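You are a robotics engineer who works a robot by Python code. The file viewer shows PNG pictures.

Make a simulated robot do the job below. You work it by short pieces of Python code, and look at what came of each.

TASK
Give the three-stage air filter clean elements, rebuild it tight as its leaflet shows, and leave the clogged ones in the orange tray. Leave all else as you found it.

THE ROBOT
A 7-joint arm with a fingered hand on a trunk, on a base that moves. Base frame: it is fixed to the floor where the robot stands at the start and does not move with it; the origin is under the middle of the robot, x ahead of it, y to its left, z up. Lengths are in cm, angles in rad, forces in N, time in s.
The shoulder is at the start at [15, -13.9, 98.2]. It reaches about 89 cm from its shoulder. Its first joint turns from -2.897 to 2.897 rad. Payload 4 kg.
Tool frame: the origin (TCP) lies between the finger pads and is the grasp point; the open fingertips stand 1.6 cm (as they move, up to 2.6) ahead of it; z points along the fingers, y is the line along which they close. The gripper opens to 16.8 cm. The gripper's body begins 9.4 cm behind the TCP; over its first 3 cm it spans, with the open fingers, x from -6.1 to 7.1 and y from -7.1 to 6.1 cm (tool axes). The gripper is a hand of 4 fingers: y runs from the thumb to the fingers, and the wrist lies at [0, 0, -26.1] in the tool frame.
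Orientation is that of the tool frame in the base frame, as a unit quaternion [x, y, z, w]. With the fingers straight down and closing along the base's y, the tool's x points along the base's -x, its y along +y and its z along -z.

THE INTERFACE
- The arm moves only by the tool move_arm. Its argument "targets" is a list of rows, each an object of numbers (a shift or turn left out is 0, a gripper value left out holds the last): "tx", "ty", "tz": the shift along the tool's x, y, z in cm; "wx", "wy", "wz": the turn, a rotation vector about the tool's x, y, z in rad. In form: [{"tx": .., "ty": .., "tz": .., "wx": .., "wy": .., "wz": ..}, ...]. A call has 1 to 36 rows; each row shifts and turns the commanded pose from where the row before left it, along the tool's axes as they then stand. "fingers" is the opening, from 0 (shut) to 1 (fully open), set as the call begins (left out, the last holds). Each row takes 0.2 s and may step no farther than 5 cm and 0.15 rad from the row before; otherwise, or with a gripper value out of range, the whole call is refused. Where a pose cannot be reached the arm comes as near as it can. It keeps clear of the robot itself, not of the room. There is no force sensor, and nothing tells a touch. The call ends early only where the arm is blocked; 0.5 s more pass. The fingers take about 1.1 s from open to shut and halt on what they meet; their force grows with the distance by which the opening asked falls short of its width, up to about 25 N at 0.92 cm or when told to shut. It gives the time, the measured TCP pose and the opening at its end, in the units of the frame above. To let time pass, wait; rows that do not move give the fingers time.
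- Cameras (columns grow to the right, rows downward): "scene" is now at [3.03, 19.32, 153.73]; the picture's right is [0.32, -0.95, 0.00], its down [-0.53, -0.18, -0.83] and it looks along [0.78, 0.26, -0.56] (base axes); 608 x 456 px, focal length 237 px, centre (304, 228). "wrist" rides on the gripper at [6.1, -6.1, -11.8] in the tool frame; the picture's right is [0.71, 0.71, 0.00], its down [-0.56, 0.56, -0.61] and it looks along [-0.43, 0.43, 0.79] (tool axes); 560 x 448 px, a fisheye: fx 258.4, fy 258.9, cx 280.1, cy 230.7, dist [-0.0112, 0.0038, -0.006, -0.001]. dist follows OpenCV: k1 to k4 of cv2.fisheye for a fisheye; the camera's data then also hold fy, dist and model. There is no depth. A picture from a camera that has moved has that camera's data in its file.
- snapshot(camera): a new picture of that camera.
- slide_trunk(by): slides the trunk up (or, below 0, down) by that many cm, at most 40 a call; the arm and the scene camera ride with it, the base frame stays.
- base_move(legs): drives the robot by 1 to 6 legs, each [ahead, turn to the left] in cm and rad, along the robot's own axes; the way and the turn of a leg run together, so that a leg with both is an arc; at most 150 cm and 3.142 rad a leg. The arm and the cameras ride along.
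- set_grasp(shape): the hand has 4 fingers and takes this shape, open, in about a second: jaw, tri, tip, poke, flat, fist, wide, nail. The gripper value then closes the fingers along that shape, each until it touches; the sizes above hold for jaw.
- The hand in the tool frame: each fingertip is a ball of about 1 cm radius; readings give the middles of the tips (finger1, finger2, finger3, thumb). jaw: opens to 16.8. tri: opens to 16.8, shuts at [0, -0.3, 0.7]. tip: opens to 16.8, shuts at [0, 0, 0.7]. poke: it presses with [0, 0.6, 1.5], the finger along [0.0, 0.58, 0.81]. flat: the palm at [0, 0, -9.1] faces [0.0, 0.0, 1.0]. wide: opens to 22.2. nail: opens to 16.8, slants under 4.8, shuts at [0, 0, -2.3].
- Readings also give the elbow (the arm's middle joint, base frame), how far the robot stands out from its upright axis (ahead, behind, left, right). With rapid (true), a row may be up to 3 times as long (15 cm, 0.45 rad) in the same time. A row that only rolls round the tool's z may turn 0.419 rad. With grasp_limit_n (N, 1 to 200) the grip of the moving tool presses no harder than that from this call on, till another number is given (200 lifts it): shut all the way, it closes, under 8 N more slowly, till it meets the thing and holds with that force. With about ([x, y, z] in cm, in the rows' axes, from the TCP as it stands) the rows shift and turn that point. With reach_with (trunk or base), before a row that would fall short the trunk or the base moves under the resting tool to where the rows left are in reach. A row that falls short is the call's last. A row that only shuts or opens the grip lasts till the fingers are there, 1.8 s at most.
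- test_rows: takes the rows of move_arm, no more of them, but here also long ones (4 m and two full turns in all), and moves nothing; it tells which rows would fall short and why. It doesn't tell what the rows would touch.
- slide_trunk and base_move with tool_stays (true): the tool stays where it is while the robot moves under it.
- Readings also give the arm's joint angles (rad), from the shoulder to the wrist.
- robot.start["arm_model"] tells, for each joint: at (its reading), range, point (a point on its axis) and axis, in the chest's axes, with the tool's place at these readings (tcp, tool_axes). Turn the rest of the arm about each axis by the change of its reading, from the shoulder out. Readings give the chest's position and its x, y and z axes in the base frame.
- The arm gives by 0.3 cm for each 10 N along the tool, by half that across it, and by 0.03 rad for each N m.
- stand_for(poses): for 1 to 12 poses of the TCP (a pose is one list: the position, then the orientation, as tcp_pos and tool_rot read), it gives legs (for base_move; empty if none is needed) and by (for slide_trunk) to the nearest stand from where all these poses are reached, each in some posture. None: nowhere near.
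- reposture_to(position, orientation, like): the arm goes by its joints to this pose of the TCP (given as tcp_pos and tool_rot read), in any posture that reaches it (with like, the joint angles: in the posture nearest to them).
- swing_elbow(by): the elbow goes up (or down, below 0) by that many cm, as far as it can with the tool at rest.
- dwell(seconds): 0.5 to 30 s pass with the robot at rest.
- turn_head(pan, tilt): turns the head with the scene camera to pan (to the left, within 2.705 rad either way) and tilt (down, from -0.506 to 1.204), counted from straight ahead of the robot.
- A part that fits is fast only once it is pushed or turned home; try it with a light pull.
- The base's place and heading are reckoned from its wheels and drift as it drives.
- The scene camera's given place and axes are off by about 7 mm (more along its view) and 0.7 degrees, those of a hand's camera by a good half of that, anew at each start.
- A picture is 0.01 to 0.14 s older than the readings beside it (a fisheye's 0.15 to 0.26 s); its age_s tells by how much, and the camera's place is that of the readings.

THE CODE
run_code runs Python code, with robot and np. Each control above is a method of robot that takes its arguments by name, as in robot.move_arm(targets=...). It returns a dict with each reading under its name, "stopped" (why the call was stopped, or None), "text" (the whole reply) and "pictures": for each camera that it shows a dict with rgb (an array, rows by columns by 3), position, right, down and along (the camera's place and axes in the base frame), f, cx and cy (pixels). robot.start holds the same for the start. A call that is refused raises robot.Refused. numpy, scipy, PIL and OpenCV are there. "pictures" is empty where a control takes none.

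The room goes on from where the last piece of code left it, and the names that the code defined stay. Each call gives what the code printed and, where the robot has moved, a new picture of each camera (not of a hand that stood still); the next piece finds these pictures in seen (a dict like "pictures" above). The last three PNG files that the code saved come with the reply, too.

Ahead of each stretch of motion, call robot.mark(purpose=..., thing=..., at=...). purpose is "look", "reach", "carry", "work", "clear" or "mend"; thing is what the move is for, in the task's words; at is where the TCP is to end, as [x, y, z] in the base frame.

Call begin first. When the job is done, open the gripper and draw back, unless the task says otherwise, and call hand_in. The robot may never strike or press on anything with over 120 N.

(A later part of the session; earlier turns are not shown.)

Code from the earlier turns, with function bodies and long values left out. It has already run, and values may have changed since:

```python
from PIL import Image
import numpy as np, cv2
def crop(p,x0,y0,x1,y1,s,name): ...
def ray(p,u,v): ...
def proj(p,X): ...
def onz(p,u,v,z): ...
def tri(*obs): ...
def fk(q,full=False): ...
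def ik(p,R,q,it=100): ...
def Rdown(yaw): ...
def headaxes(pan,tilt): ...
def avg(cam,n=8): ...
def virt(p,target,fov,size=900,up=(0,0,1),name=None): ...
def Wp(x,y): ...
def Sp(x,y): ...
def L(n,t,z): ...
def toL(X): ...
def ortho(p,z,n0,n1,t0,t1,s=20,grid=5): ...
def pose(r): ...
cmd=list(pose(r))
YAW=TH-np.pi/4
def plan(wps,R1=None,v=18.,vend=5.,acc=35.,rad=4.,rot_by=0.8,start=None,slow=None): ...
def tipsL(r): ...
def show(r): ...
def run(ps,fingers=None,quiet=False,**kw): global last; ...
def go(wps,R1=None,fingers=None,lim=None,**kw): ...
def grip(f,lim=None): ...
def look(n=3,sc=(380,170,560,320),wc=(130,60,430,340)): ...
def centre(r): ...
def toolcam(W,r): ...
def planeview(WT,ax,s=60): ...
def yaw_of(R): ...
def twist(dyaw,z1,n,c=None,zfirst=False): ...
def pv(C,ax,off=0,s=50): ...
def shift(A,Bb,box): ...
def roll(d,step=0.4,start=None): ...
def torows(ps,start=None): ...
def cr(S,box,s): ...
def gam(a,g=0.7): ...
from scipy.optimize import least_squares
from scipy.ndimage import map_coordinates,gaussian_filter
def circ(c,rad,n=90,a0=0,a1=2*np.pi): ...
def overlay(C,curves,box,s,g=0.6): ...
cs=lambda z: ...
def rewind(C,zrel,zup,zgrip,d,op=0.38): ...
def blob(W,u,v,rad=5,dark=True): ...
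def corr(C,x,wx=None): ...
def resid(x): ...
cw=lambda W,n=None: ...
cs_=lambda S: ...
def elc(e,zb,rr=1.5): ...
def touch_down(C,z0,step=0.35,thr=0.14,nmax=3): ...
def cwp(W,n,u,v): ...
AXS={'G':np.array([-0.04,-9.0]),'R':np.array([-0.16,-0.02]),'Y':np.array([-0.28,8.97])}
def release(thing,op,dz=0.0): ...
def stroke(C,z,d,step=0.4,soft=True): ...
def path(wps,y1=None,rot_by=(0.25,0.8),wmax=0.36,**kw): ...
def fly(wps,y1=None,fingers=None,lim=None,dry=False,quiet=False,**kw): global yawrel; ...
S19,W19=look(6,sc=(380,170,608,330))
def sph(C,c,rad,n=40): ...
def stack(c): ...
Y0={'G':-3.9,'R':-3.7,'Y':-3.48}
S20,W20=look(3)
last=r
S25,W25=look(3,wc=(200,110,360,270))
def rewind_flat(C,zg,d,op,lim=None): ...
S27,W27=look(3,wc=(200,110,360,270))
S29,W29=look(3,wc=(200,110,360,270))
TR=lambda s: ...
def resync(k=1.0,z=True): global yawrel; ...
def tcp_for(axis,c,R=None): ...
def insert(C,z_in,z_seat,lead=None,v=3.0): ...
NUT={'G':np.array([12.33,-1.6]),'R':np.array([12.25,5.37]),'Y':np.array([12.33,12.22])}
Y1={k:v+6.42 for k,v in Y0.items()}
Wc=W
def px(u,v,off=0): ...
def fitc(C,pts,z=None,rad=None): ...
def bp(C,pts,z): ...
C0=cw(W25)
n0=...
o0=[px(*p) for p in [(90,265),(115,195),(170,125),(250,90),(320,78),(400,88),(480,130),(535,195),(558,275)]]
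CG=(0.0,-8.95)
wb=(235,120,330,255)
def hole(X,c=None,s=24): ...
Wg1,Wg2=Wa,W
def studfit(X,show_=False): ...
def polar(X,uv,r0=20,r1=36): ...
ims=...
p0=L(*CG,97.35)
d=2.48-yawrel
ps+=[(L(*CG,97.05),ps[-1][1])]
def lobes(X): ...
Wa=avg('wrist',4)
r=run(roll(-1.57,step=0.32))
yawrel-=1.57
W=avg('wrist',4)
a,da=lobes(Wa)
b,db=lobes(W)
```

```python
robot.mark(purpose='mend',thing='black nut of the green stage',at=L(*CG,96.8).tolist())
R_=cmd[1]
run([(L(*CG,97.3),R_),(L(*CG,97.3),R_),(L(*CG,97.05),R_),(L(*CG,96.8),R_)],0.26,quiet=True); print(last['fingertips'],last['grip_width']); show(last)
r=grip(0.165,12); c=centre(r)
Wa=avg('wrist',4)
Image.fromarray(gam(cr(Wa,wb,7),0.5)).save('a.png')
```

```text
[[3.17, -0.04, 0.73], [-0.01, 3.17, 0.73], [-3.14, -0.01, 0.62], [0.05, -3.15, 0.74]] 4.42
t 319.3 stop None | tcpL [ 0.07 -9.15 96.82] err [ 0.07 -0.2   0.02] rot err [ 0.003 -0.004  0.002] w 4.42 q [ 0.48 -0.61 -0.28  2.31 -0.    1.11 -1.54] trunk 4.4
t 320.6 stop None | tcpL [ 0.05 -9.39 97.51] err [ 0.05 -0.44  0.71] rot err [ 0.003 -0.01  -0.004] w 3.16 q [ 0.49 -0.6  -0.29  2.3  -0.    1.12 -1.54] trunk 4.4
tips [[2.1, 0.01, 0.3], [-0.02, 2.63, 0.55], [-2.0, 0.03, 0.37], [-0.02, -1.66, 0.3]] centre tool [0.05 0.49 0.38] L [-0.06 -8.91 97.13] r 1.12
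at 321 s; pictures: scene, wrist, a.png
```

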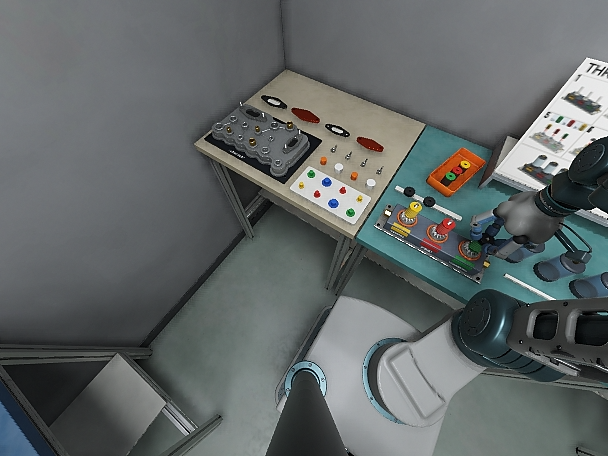

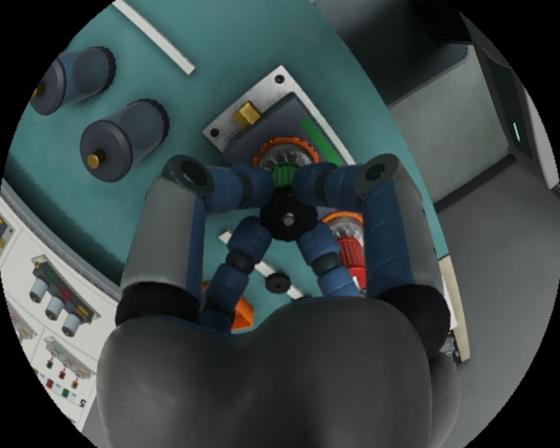

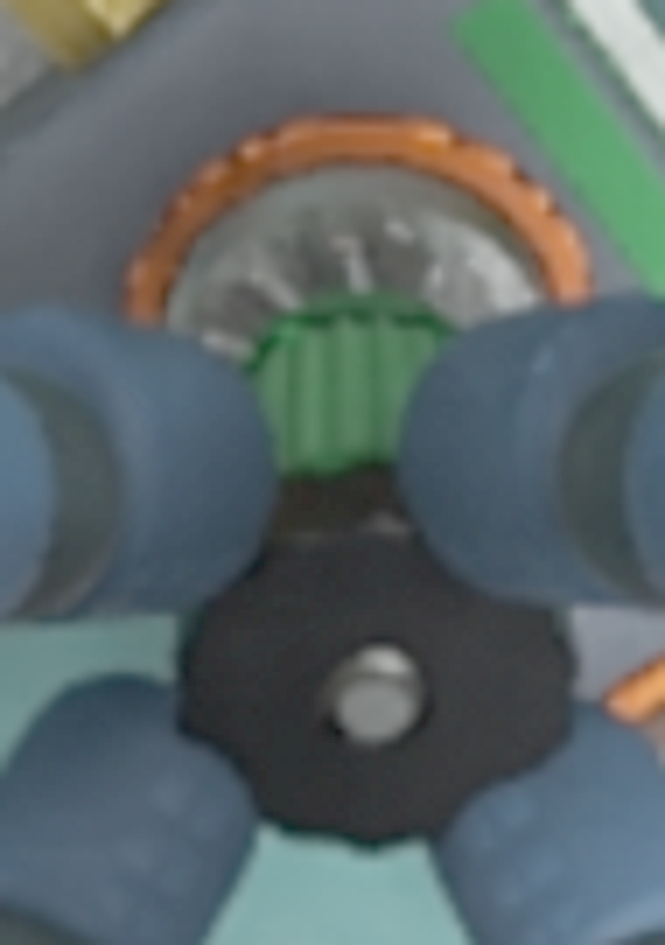

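```python
WH,WI=W,Wa
S=avg('scene',8); Wn=avg('wrist',8)
print(Wn.get('age_s'),np.abs(Wn['rgb'].astype(float)-WI['rgb']).mean())
Image.fromarray(np.hstack([gam(cr(X,(250,175,320,250),9),0.45) for X in (WH,Wn)])).save('a.png')
Image.fromarray(np.hstack([gam(cr(X,(455,215,515,275),12),0.7) for X in (S19,S)])).save('b.png')
Image.fromarray(gam(cr(S19,(395,180,515,275),10),0.7)).save('c.png')
```

```text
0.243 2.502361022534014
at 321 s; pictures: a.png, b.png, c.png
```

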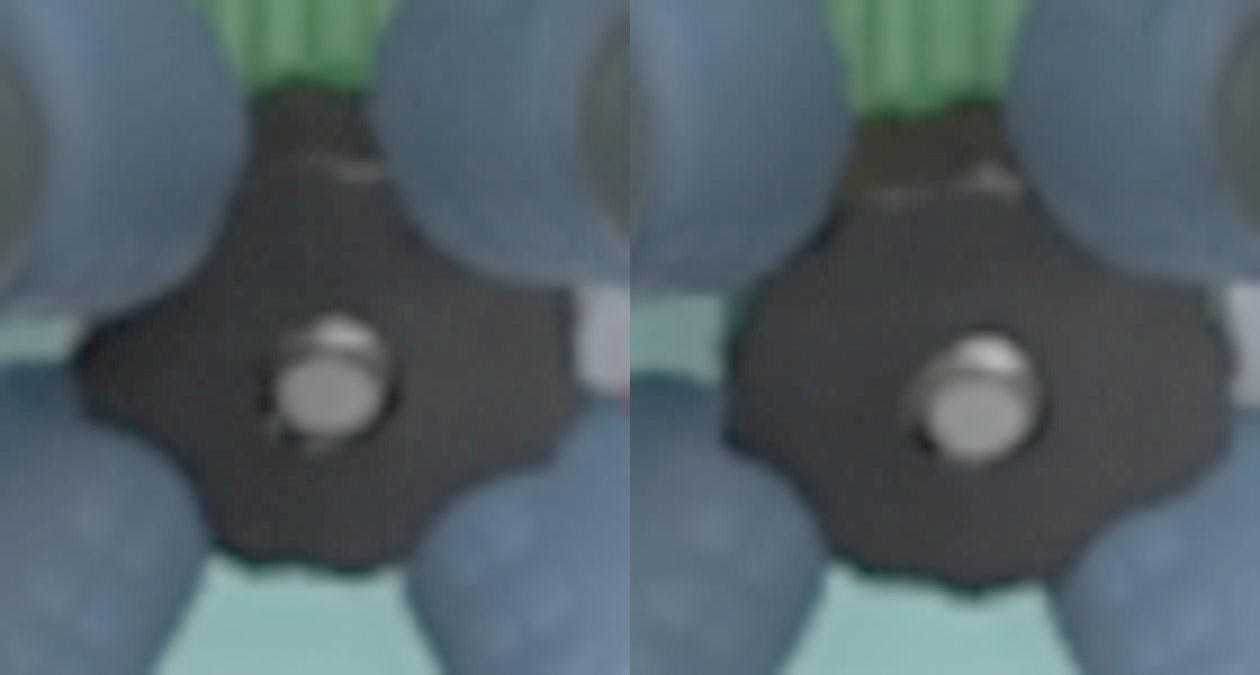

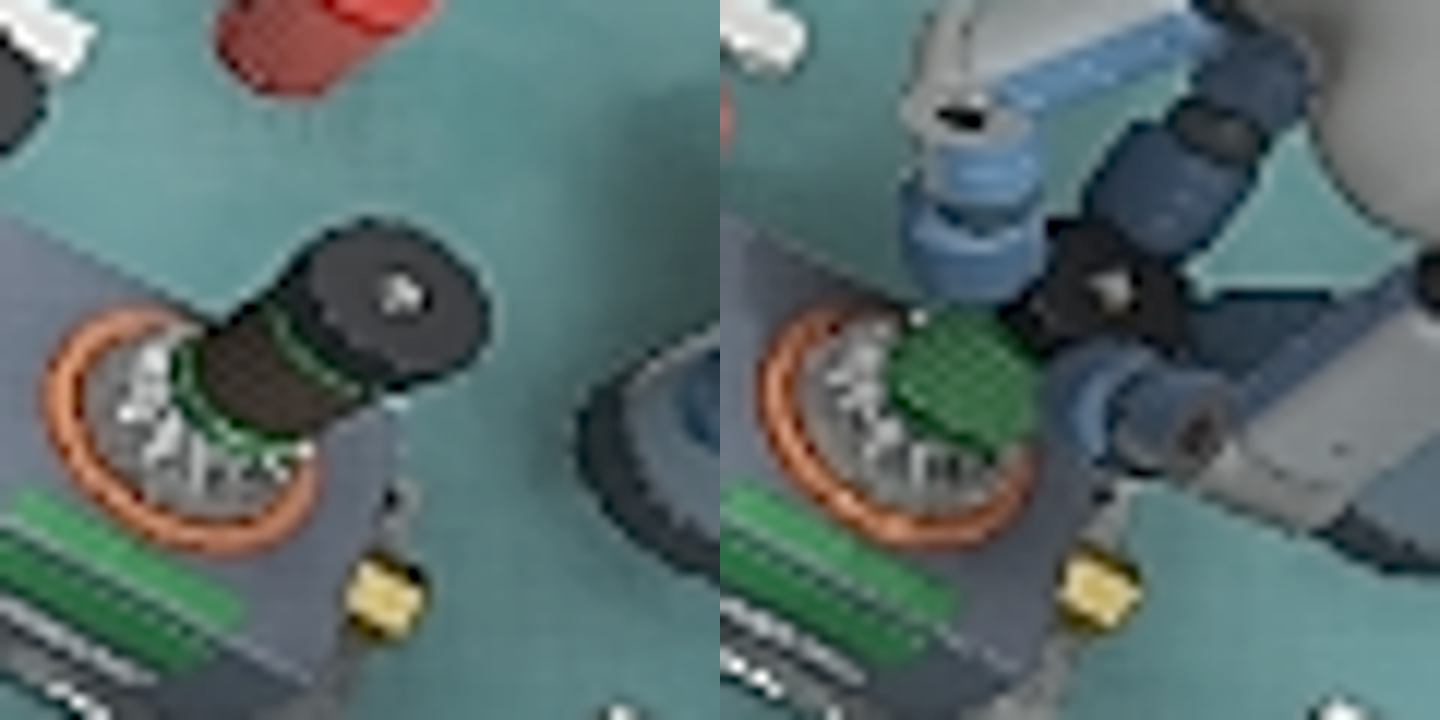

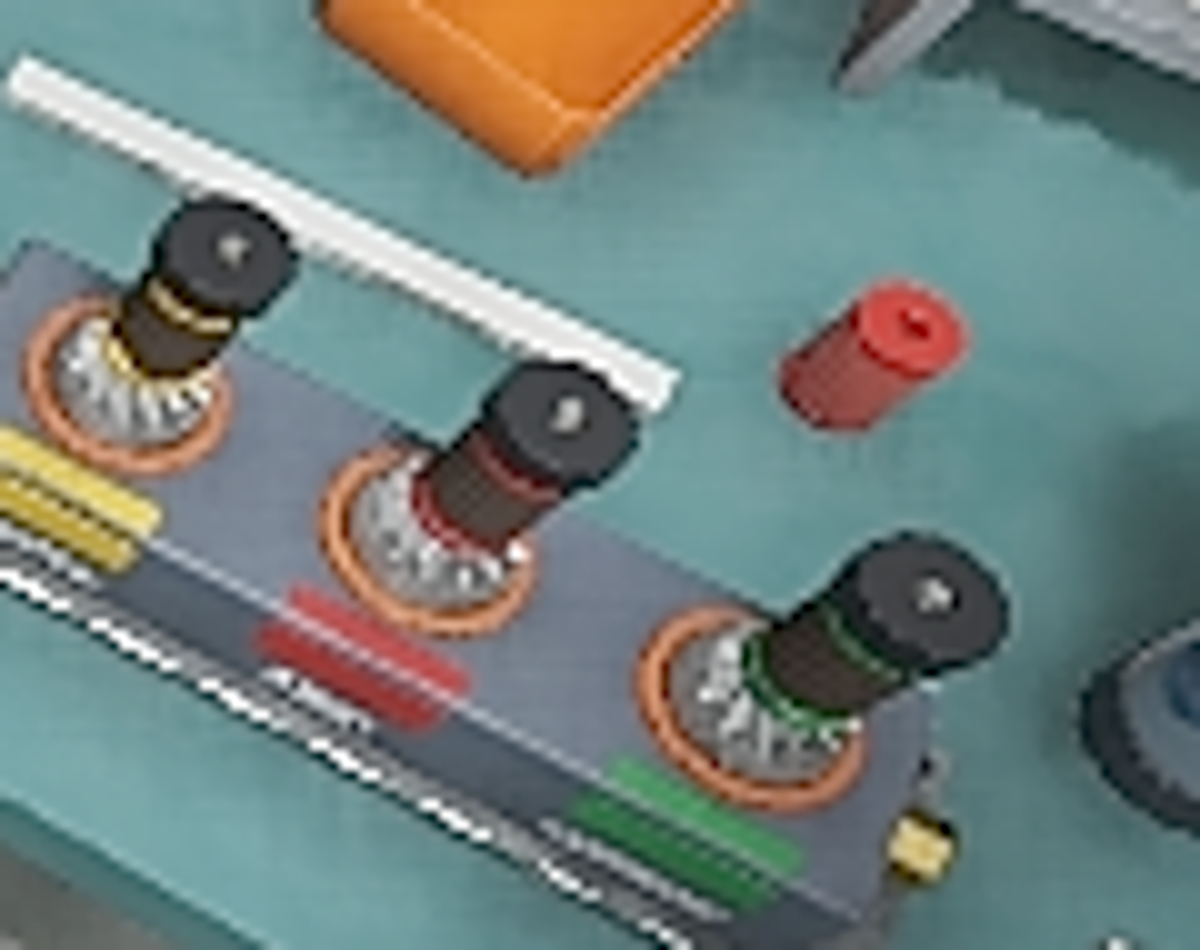

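```python
def orbit(C,c,z,d,step=0.32):
    """turn about the axis C with the held part's centre c (tool frame) on it"""
    n=int(np.ceil(abs(d)/step)); ps=[]
    for k in range(1,n+1):
        R=Rdown(YAW+yawrel+d*k/n); ps.append((L(*tcp_for(C,c,R),z),R))
    return ps
def nutc(X):
    x,e,uv=studfit(X); return uv
def strip(*Xs,s=7):
    Image.fromarray(np.hstack([gam(cr(X,(245,150,325,255),s),0.45) for X in Xs])).save('a.png')
robot.mark(purpose='work',thing='black nut of the green stage',at=L(*CG,97.15).tolist())
ch=np.array([0.03,0.3,0])
ps=orbit((-0.02,-8.97),ch,97.15,-1.57); ps.append(ps[-1])
r=run(ps,rapid=True); yawrel-=1.57; c=centre(r)
W=avg('wrist',4); strip(Wn,W)
```

```text
t 322.3 stop None | tcpL [-0.46 -8.96 97.46] err [-0.15  0.08  0.31] rot err [-0.001 -0.008  0.005] w 2.94 q [ 0.24 -0.21 -0.37  2.36  0.    1.14 -0.13] trunk 4.4
tips [[2.19, -0.05, 0.65], [0.0, 2.35, 0.56], [-2.09, 0.08, 0.51], [-0.06, -1.9, 0.51]] centre tool [0.06 0.22 0.56] L [-0.24 -8.88 96.9 ] r 1.14
at 322 s; pictures: scene, wrist, a.png
```

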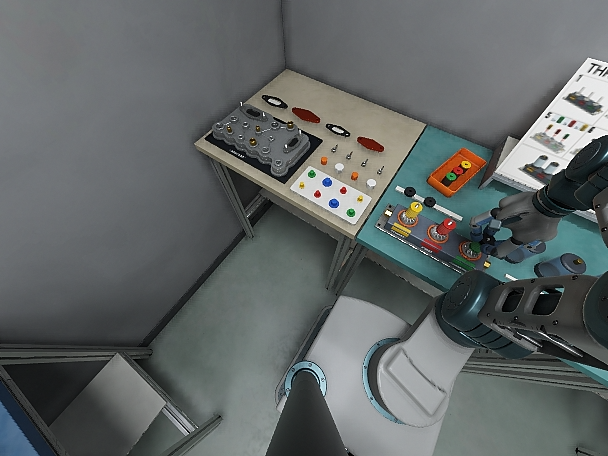

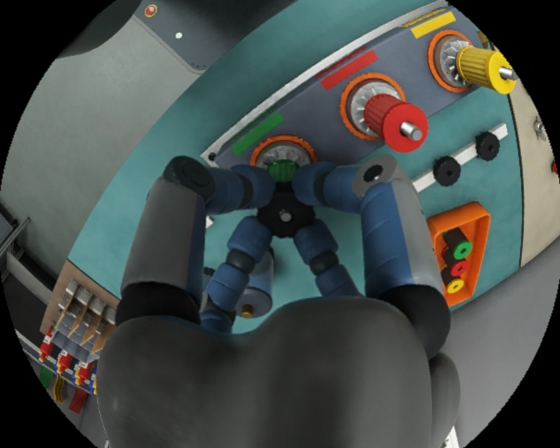

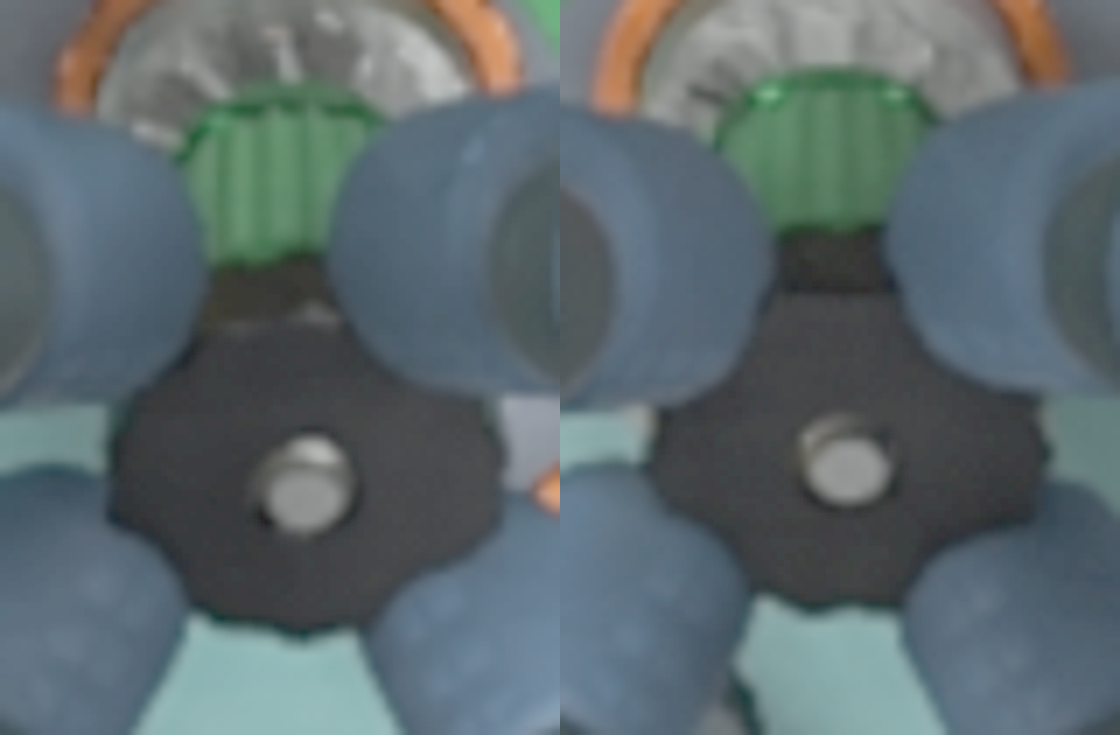

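```python
WG_t=W
print(NUT, yawrel)
Cw=cw(W)
ov=overlay(Cw,[circ(L(*NUT[k][:2],z),1.75,40) for k in 'RY' for z in (86.15,)],(420,120,510,200),10,0.7)
Image.fromarray(ov).save('a.png')
S=avg('scene',6)
Image.fromarray(overlay(cs_(S),[circ(L(*NUT[k][:2],86.15),1.75,30) for k in 'RY']+[circ(L(*AXS[k],96.55),0.3,10) for k in 'RY'],(395,180,465,240),14,0.7)).save('b.png')
```

```text
{'G': array([12.33, -1.6 ]), 'R': array([12.25,  5.37]), 'Y': array([12.33, 12.22])} -0.6600000000000006
at 323 s; pictures: a.png, b.png
```

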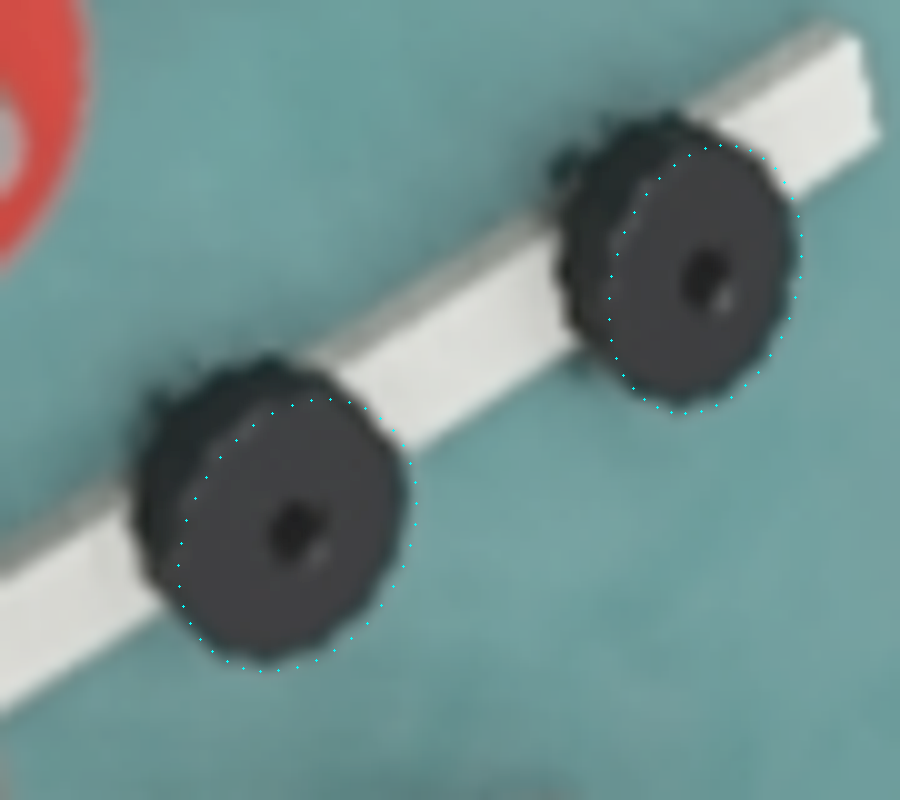

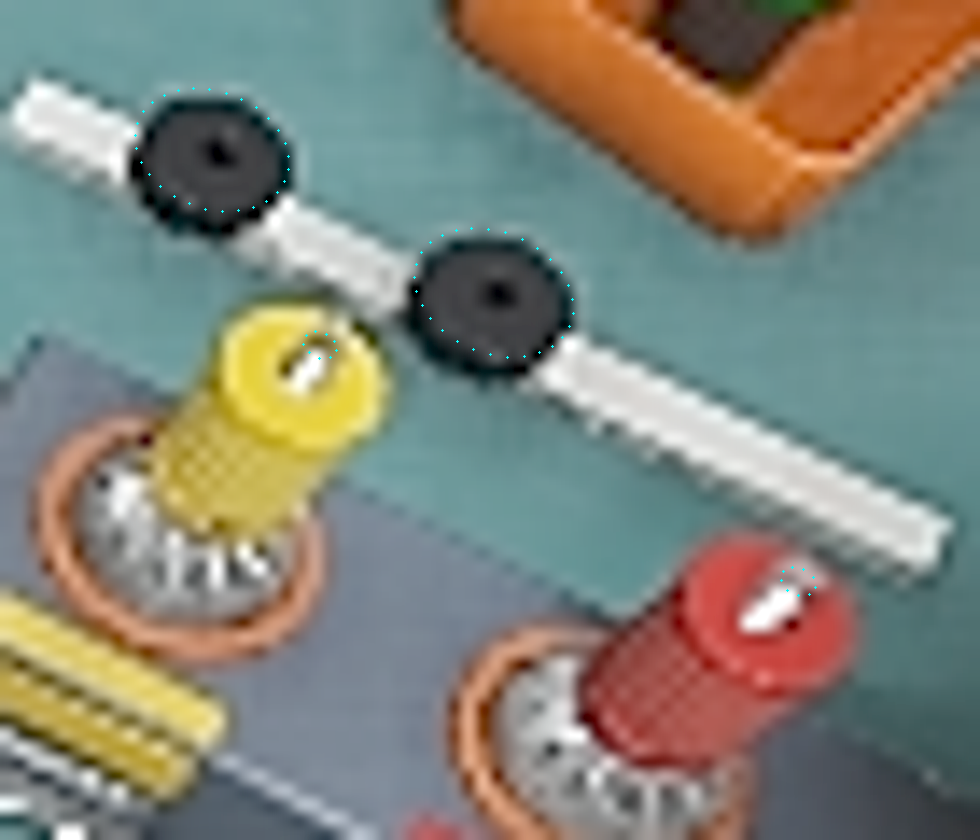

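```python
robot.mark(purpose='clear',thing='black nut of the green stage',at=L(*CG,97.5).tolist())
run([(L(*toL(cmd[0])[:2],97.4),cmd[1]),(L(*CG,97.5),cmd[1])],0.28,quiet=True)
robot.mark(purpose='reach',thing='black nut of the red stage',at=L(*NUT['R'],87.0).tolist())
r=fly([L(*CG,101.5),L(9,0.5,101),L(*NUT['R'],95),L(*NUT['R'],87.0)],y1=np.pi/2,rad=[2.5,5,4],rot_by=(0.12,0.7),slow=(0,1.5,5))
r=grip(0.0,9); cR=centre(r)
S,W=look(3,sc=(395,170,525,280),wc=(200,130,360,290))
```

```text
t 326.8 stop None | tcpL [12.49  5.2  87.14] err [ 0.24 -0.17  0.14] rot err [ 0.002 -0.002  0.006] w 4.79 q [ 0.26 -0.64  0.39  1.89 -0.    0.86 -1.96] trunk 4.4
t 328.1 stop None | tcpL [12.49  5.21 87.12] err [ 0.24 -0.16  0.12] rot err [ 0.003 -0.004  0.006] w 3.12 q [ 0.26 -0.64  0.39  1.9   0.    0.86 -1.96] trunk 4.4
tips [[2.41, -0.07, 0.61], [-0.02, 2.77, 0.55], [-2.47, -0.07, 0.61], [0.05, -2.08, 0.62]] centre tool [-0.03  0.34  0.6 ] L [12.27  5.48 86.52] r 1.45
at 328 s; pictures: scene, wrist, a.png, b.png
```

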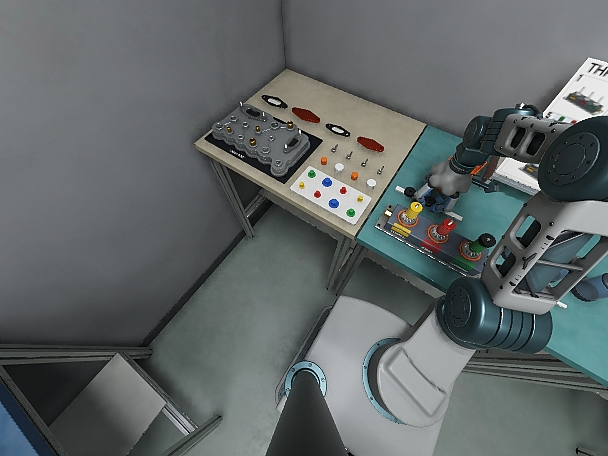

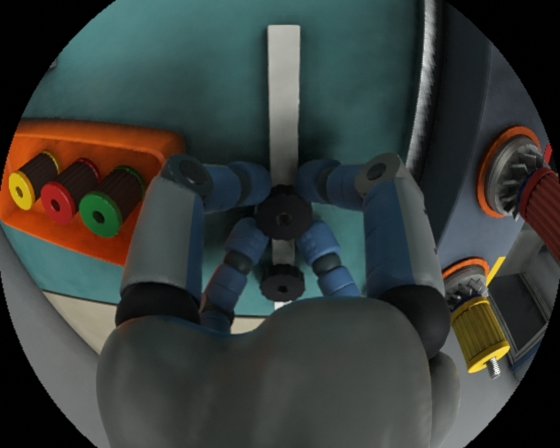

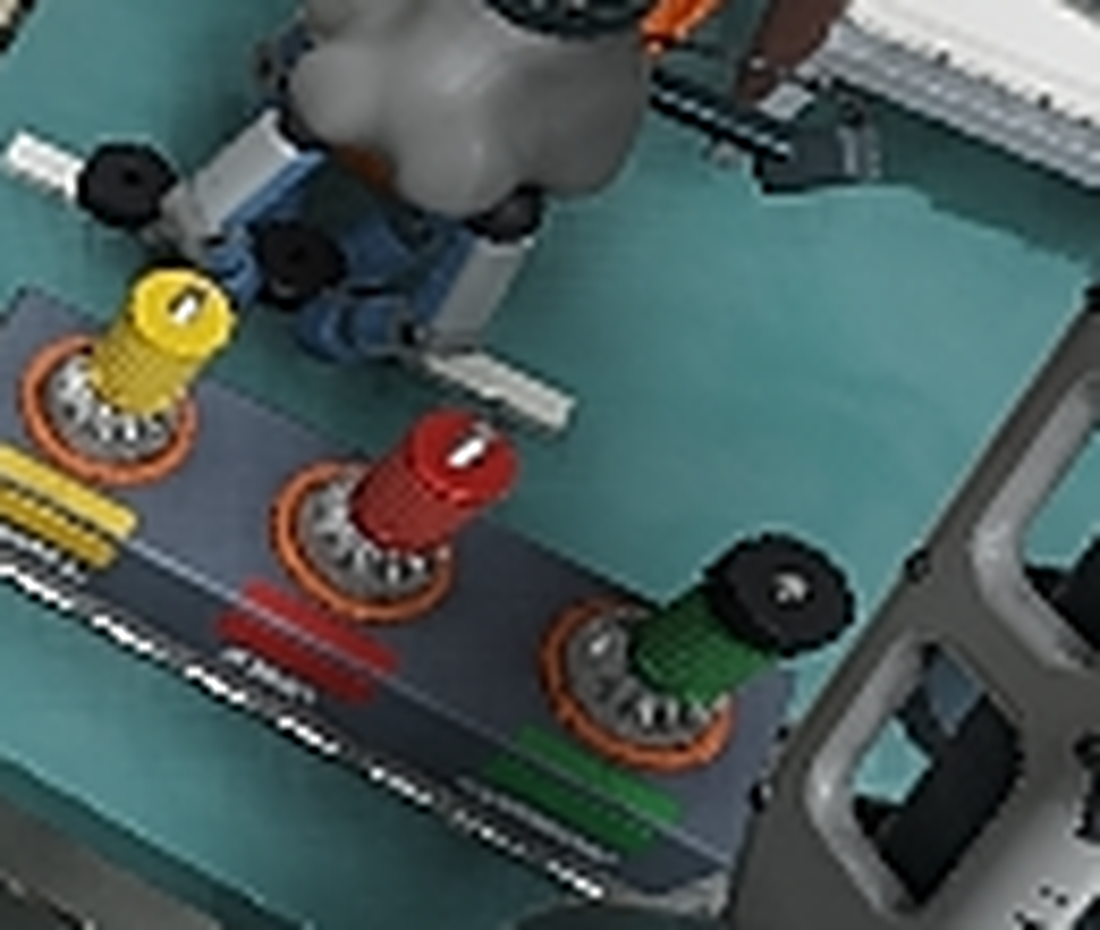

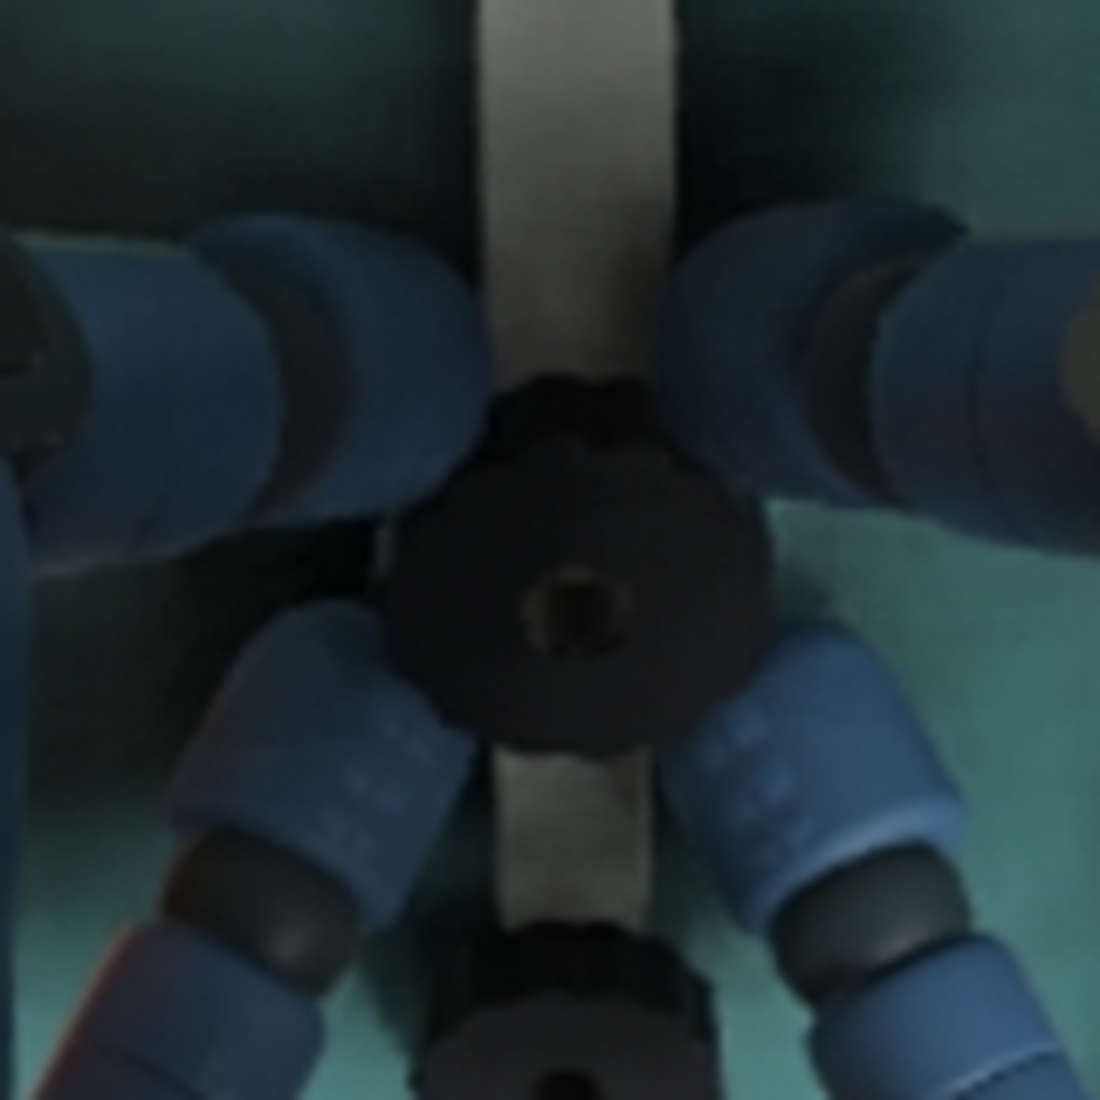

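```python
WpR=W
cN=np.array([-0.04,0.2,0]); Rr=Rdown(YAW+Y1['R']); C=tcp_for(AXS['R'],cN,Rr); print(AXS,C)
robot.mark(purpose='carry',thing='black nut of the red stage',at=L(*C,97.5).tolist())
r=fly([L(12.3,5.33,96),L(8,3.4,101.3),L(*C,101.5),L(*C,99.2)],y1=Y1['R'],rad=[4,4,1.8],rot_by=(0.2,0.8),slow=(1.0,0.8,4),vend=3)
r=run([(cmd[0],cmd[1])]); c=centre(r)
W=avg('wrist',6); S=avg('scene',6)
Image.fromarray(np.hstack([gam(cr(X,(235,120,330,255),7),0.5) for X in (Wc,W)])).save('a.png')
```

```text
{'G': array([-0.03, -9.  ]), 'R': array([-0.14,  0.  ]), 'Y': array([-0.26,  9.08])} [0.06114322 0.03378467]
t 330.6 stop None | tcpL [ 0.15  0.15 99.39] err [0.09 0.12 0.19] rot err [ 0.006 -0.003  0.004] w 3.12 q [ 0.48 -0.96 -0.19  2.14 -0.    1.19 -3.  ] trunk 4.4
t 331.3 stop None | tcpL [ 0.09  0.11 99.36] err [0.03 0.08 0.16] rot err [ 0.006 -0.003  0.004] w 3.08 q [ 0.48 -0.96 -0.19  2.14 -0.    1.18 -3.  ] trunk 4.4
tips [[2.41, -0.07, 0.61], [-0.02, 2.77, 0.55], [-2.47, -0.07, 0.61], [0.07, -2.24, 0.6]] centre tool [-0.03  0.27  0.59] L [-0.17  0.05 98.77] r 1.48
at 331 s; pictures: scene, wrist, a.png
```

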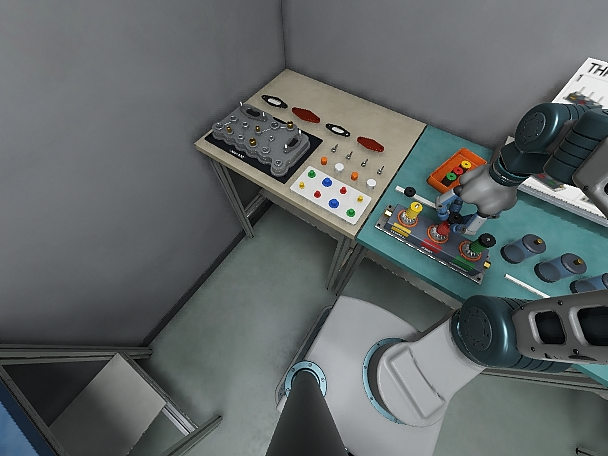

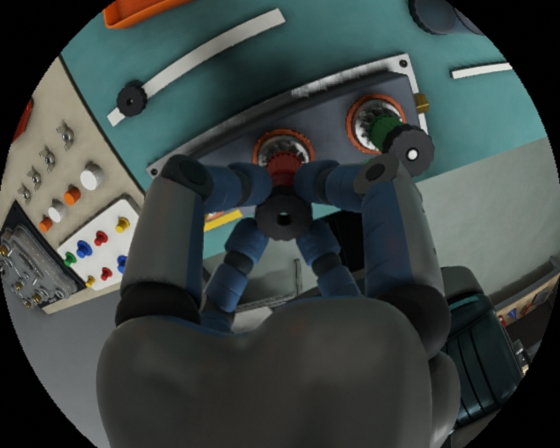

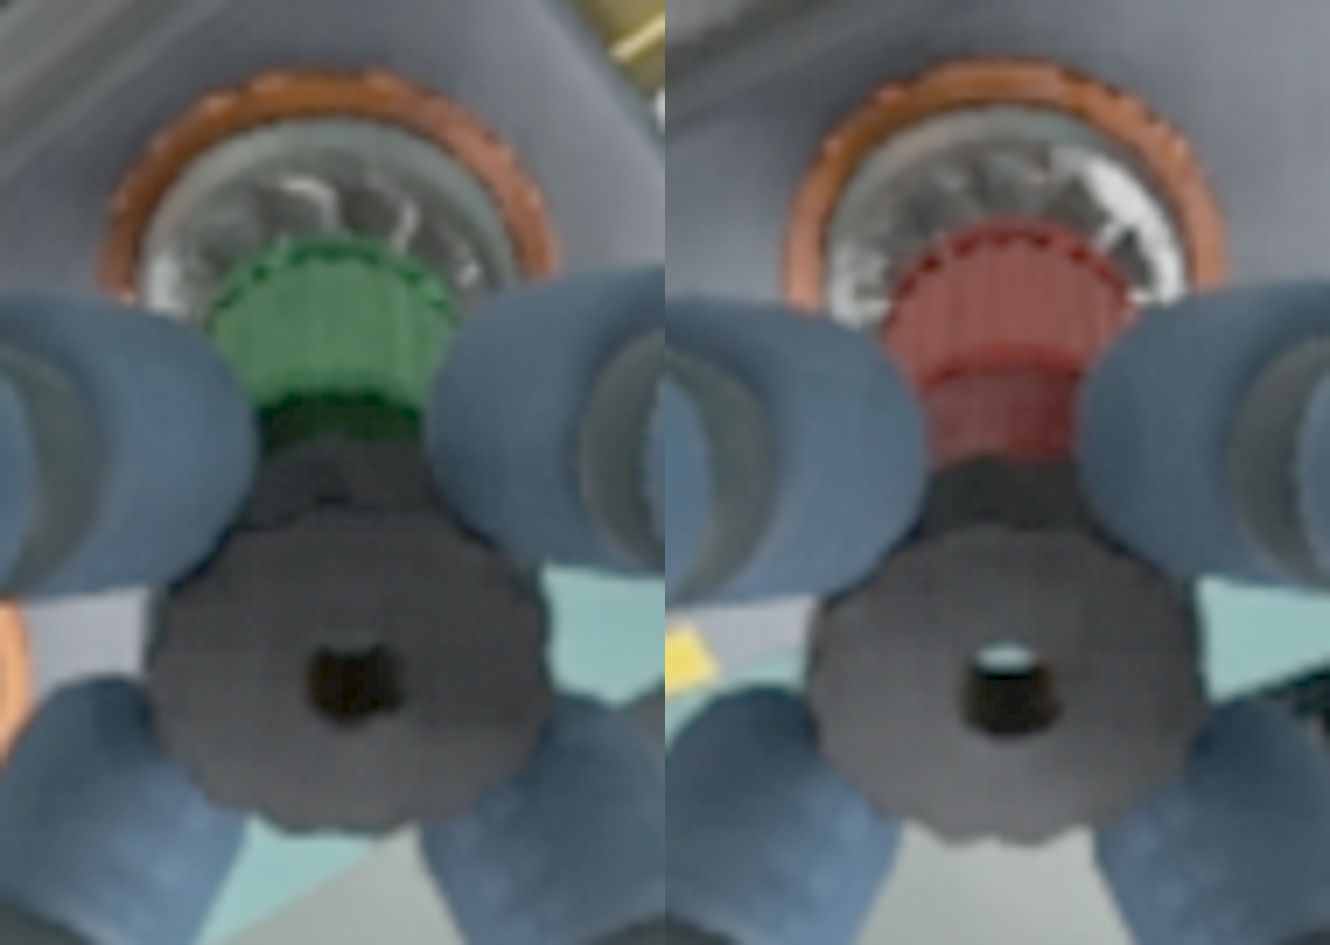

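```python
WhR=W; C1=cw(W)
n1=[px(*p,665) for p in [(808,680),(830,605),(905,545),(1000,522),(1110,545),(1185,605),(1207,690),(1180,765),(1100,830),(1040,846),(950,843),(850,775)]]
o1=[px(*p,665) for p in [(785,280),(797,190),(845,115),(930,67),(1005,56),(1080,68),(1160,115),(1210,190),(1226,270)]]
print('ring',bp(C1,o1,89.2))
zc=W['position'][2]
for dz in (12.4,12.56,12.7): print(dz,'nut',bp(C1,n1,zc-dz))
print('ref', bp(C0,n0,W25['position'][2]-12.56), bp(C0,o0,89.2))
# pick picture: nut on the rest
Cp=cw(WpR); print(toL(WpR['position']), [toL(onz(Cp,284.1-.5,218-.5,z)) for z in (86.1,86.3,86.5)])
```

```text
ring (array([-0.08,  0.04]), np.float64(2.87))
12.4 nut (array([-0.12,  0.06]), np.float64(1.67))
12.56 nut (array([-0.22,  0.1 ]), np.float64(1.69))
12.7 nut (array([-0.31,  0.14]), np.float64(1.71))
ref (array([-0.03, -8.97]), np.float64(1.7)) (array([ 0.  , -8.98]), np.float64(2.88))
[12.47 -3.46 98.94] [array([12.35,  5.65, 86.1 ]), array([12.35,  5.51, 86.3 ]), array([12.36,  5.37, 86.5 ])]
at 331 s; pictures: none, as the robot has not moved
```

```python
C=C+np.array([0.05,-0.03]); R_=cmd[1]
r=run([(L(*C,98.85),R_),(L(*C,98.45),R_),(L(*C,98.05),R_)]); c=centre(r)
if r['tcp_pos'][2]-98.05<0.3:
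    r=run([(L(*C,97.75),R_),(L(*C,97.45),R_)]); c=centre(r)
W=avg('wrist',4)
Image.fromarray(np.hstack([gam(cr(X,(235,120,330,255),7),0.5) for X in (WhR,W)])).save('a.png')
```

```text
t 332.4 stop None | tcpL [ 0.22  0.14 98.05] err [0.11 0.14 0.  ] rot err [ 0.006 -0.003  0.004] w 3.09 q [ 0.49 -0.96 -0.17  2.17 -0.    1.14 -3.  ] trunk 4.4
tips [[2.41, -0.07, 0.61], [-0.02, 2.77, 0.55], [-2.47, -0.07, 0.61], [0.07, -2.24, 0.6]] centre tool [-0.03  0.27  0.59] L [-0.04  0.07 97.46] r 1.48
t 333.3 stop None | tcpL [ 0.2   0.12 97.66] err [0.09 0.12 0.21] rot err [ 0.006 -0.003  0.004] w 3.16 q [ 0.49 -0.96 -0.17  2.18 -0.01  1.13 -3.  ] trunk 4.4
tips [[2.41, -0.07, 0.61], [-0.02, 2.77, 0.55], [-2.47, -0.07, 0.61], [0.07, -2.24, 0.6]] centre tool [-0.03  0.27  0.59] L [-0.06  0.06 97.07] r 1.48
at 333 s; pictures: scene, wrist, a.png
```

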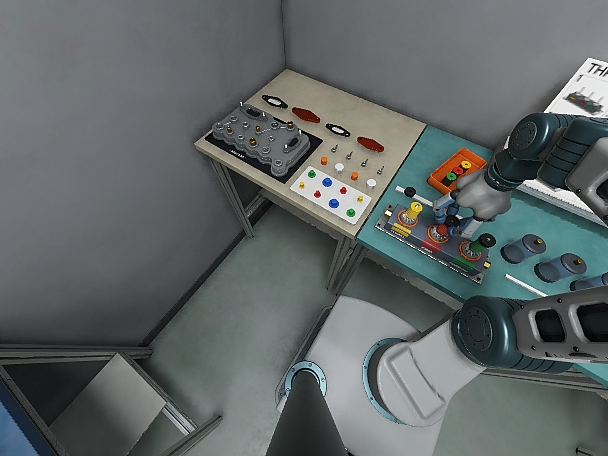

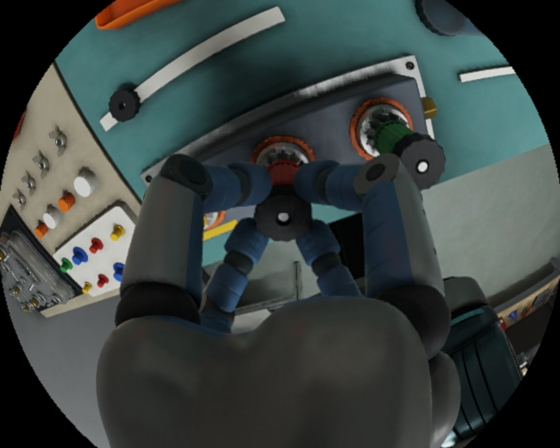

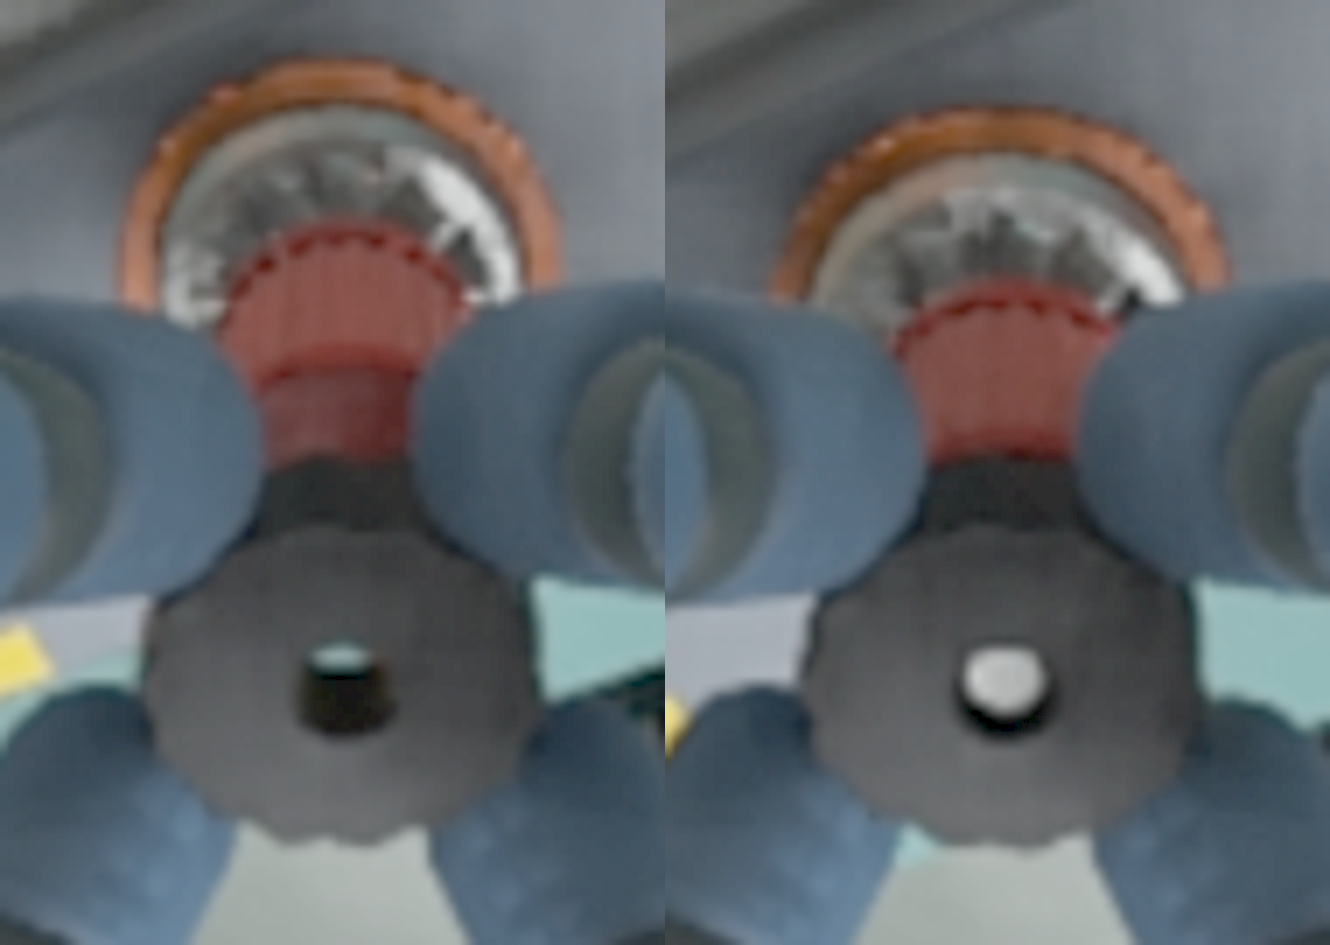

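```python
CR=(-0.11,0.0)
robot.mark(purpose='work',thing='black nut of the red stage',at=L(*CR,97.35).tolist())
d=Y0['R']-Y1['R']
ps=orbit(CR,np.array([-0.03,0.2,0]),97.42,d,step=0.38)
t=robot.test_rows(targets=torows(ps))['text']; assert t.startswith('every'),t
r=run(ps,rapid=True); yawrel+=d; c=centre(r)
W1_=avg('wrist',4)
r=rewind_flat(CR,97.45,-d,0.27,9); yawrel-=d; c=centre(r)
W2_=avg('wrist',4)
r=stroke(CR,97.38,d); yawrel+=d; c=centre(r)
W3_=avg('wrist',4)
strip(W1_,W2_,W3_)
print([round(studfit(X)[0][2],2) for X in (W,W1_,W2_,W3_)])
```

```text
t 337.2 stop None | tcpL [ 0.09  0.01 97.6 ] err [ 0.   -0.01  0.18] rot err [ 0.005 -0.009 -0.001] w 3.1 q [-0.44  0.56 -0.3   2.3  -0.01  1.13  2.83] trunk 4.4
tips [[2.41, -0.07, 0.61], [-0.02, 2.62, 0.67], [-2.47, -0.07, 0.61], [0.07, -2.24, 0.6]] centre tool [-0.03  0.19  0.62] L [-0.1  -0.   96.98] r 1.44
t 342.6 stop None | tcpL [ 0.   -0.1  97.58] err [ 0.11 -0.1   0.13] rot err [0.    0.    0.008] w 2.97 q [ 0.51 -0.98 -0.16  2.18 -0.    1.12 -3.  ] trunk 4.4
tips [[2.34, 0.03, 0.65], [-0.02, 2.63, 0.64], [-2.67, 0.01, 0.7], [0.0, -2.34, 0.72]] centre tool [-0.17  0.14  0.68] L [-0.19  0.   96.9 ] r 1.5
t 346.7 stop None | tcpL [-0.08 -0.03 97.33] err [ 0.03 -0.03 -0.05] rot err [ 0.004 -0.005  0.001] w 2.95 q [-0.44  0.56 -0.3   2.31 -0.01  1.13  2.83] trunk 4.4
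tips [[2.44, 0.0, 0.61], [0.02, 2.47, 0.57], [-2.58, -0.06, 0.69], [0.05, -2.3, 0.68]] centre tool [-0.07  0.08  0.64] L [-0.17  0.02 96.69] r 1.45
[np.float64(-2.47), np.float64(-1.93), np.float64(-1.7), np.float64(-0.49)]
at 347 s; pictures: scene, wrist, a.png
```

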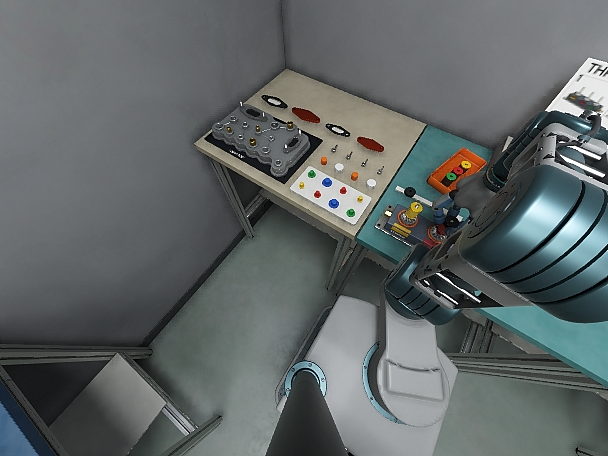

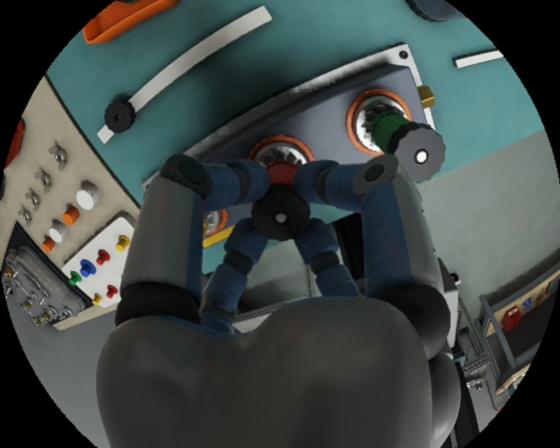

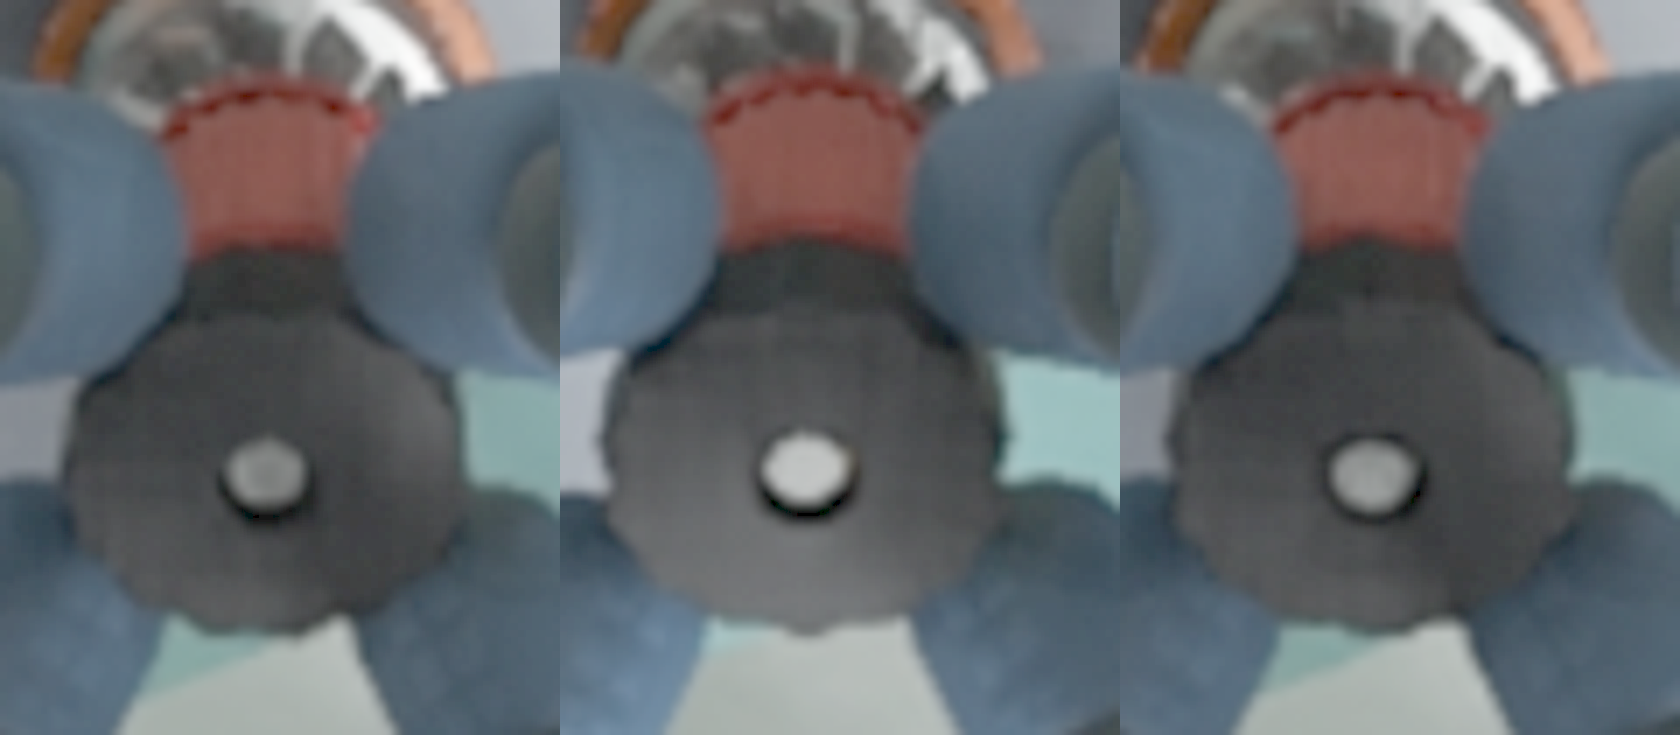

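```python
robot.mark(purpose='work',thing='black nut of the red stage',at=L(*CR,97.28).tolist())
r=rewind_flat(CR,97.35,-d,0.27,9); yawrel-=d; c=centre(r)
W4_=avg('wrist',4)
r=stroke(CR,97.28,d); yawrel+=d; c=centre(r)
W5_=avg('wrist',4)
strip(W4_,W5_,W29)
print([round(studfit(X)[0][2],2) for X in (W4_,W5_,W29)])
```

```text
t 352.7 stop None | tcpL [-0.06 -0.05 97.37] err [ 0.05 -0.05  0.02] rot err [ 0.004 -0.001  0.006] w 2.99 q [ 0.51 -0.99 -0.16  2.18 -0.01  1.12 -3.  ] trunk 4.4
tips [[2.25, 0.02, 0.69], [0.05, 2.61, 0.72], [-2.61, 0.04, 0.65], [-0.01, -2.36, 0.68]] centre tool [-0.18  0.13  0.68] L [-0.25  0.07 96.69] r 1.46
t 356.8 stop None | tcpL [-0.06  0.   97.54] err [0.05 0.   0.26] rot err [ 0.001 -0.004  0.004] w 2.88 q [-0.44  0.55 -0.3   2.3   0.    1.13  2.82] trunk 4.4
tips [[1.9, 0.0, 0.53], [0.09, 2.23, 0.61], [-2.39, -0.02, 0.54], [-0.02, -2.19, 0.61]] centre tool [-0.24  0.03  0.57] L [-0.14  0.23 96.97] r 1.19
[np.float64(-0.65), np.float64(-0.91), np.float64(0.02)]
at 357 s; pictures: scene, wrist, a.png
```

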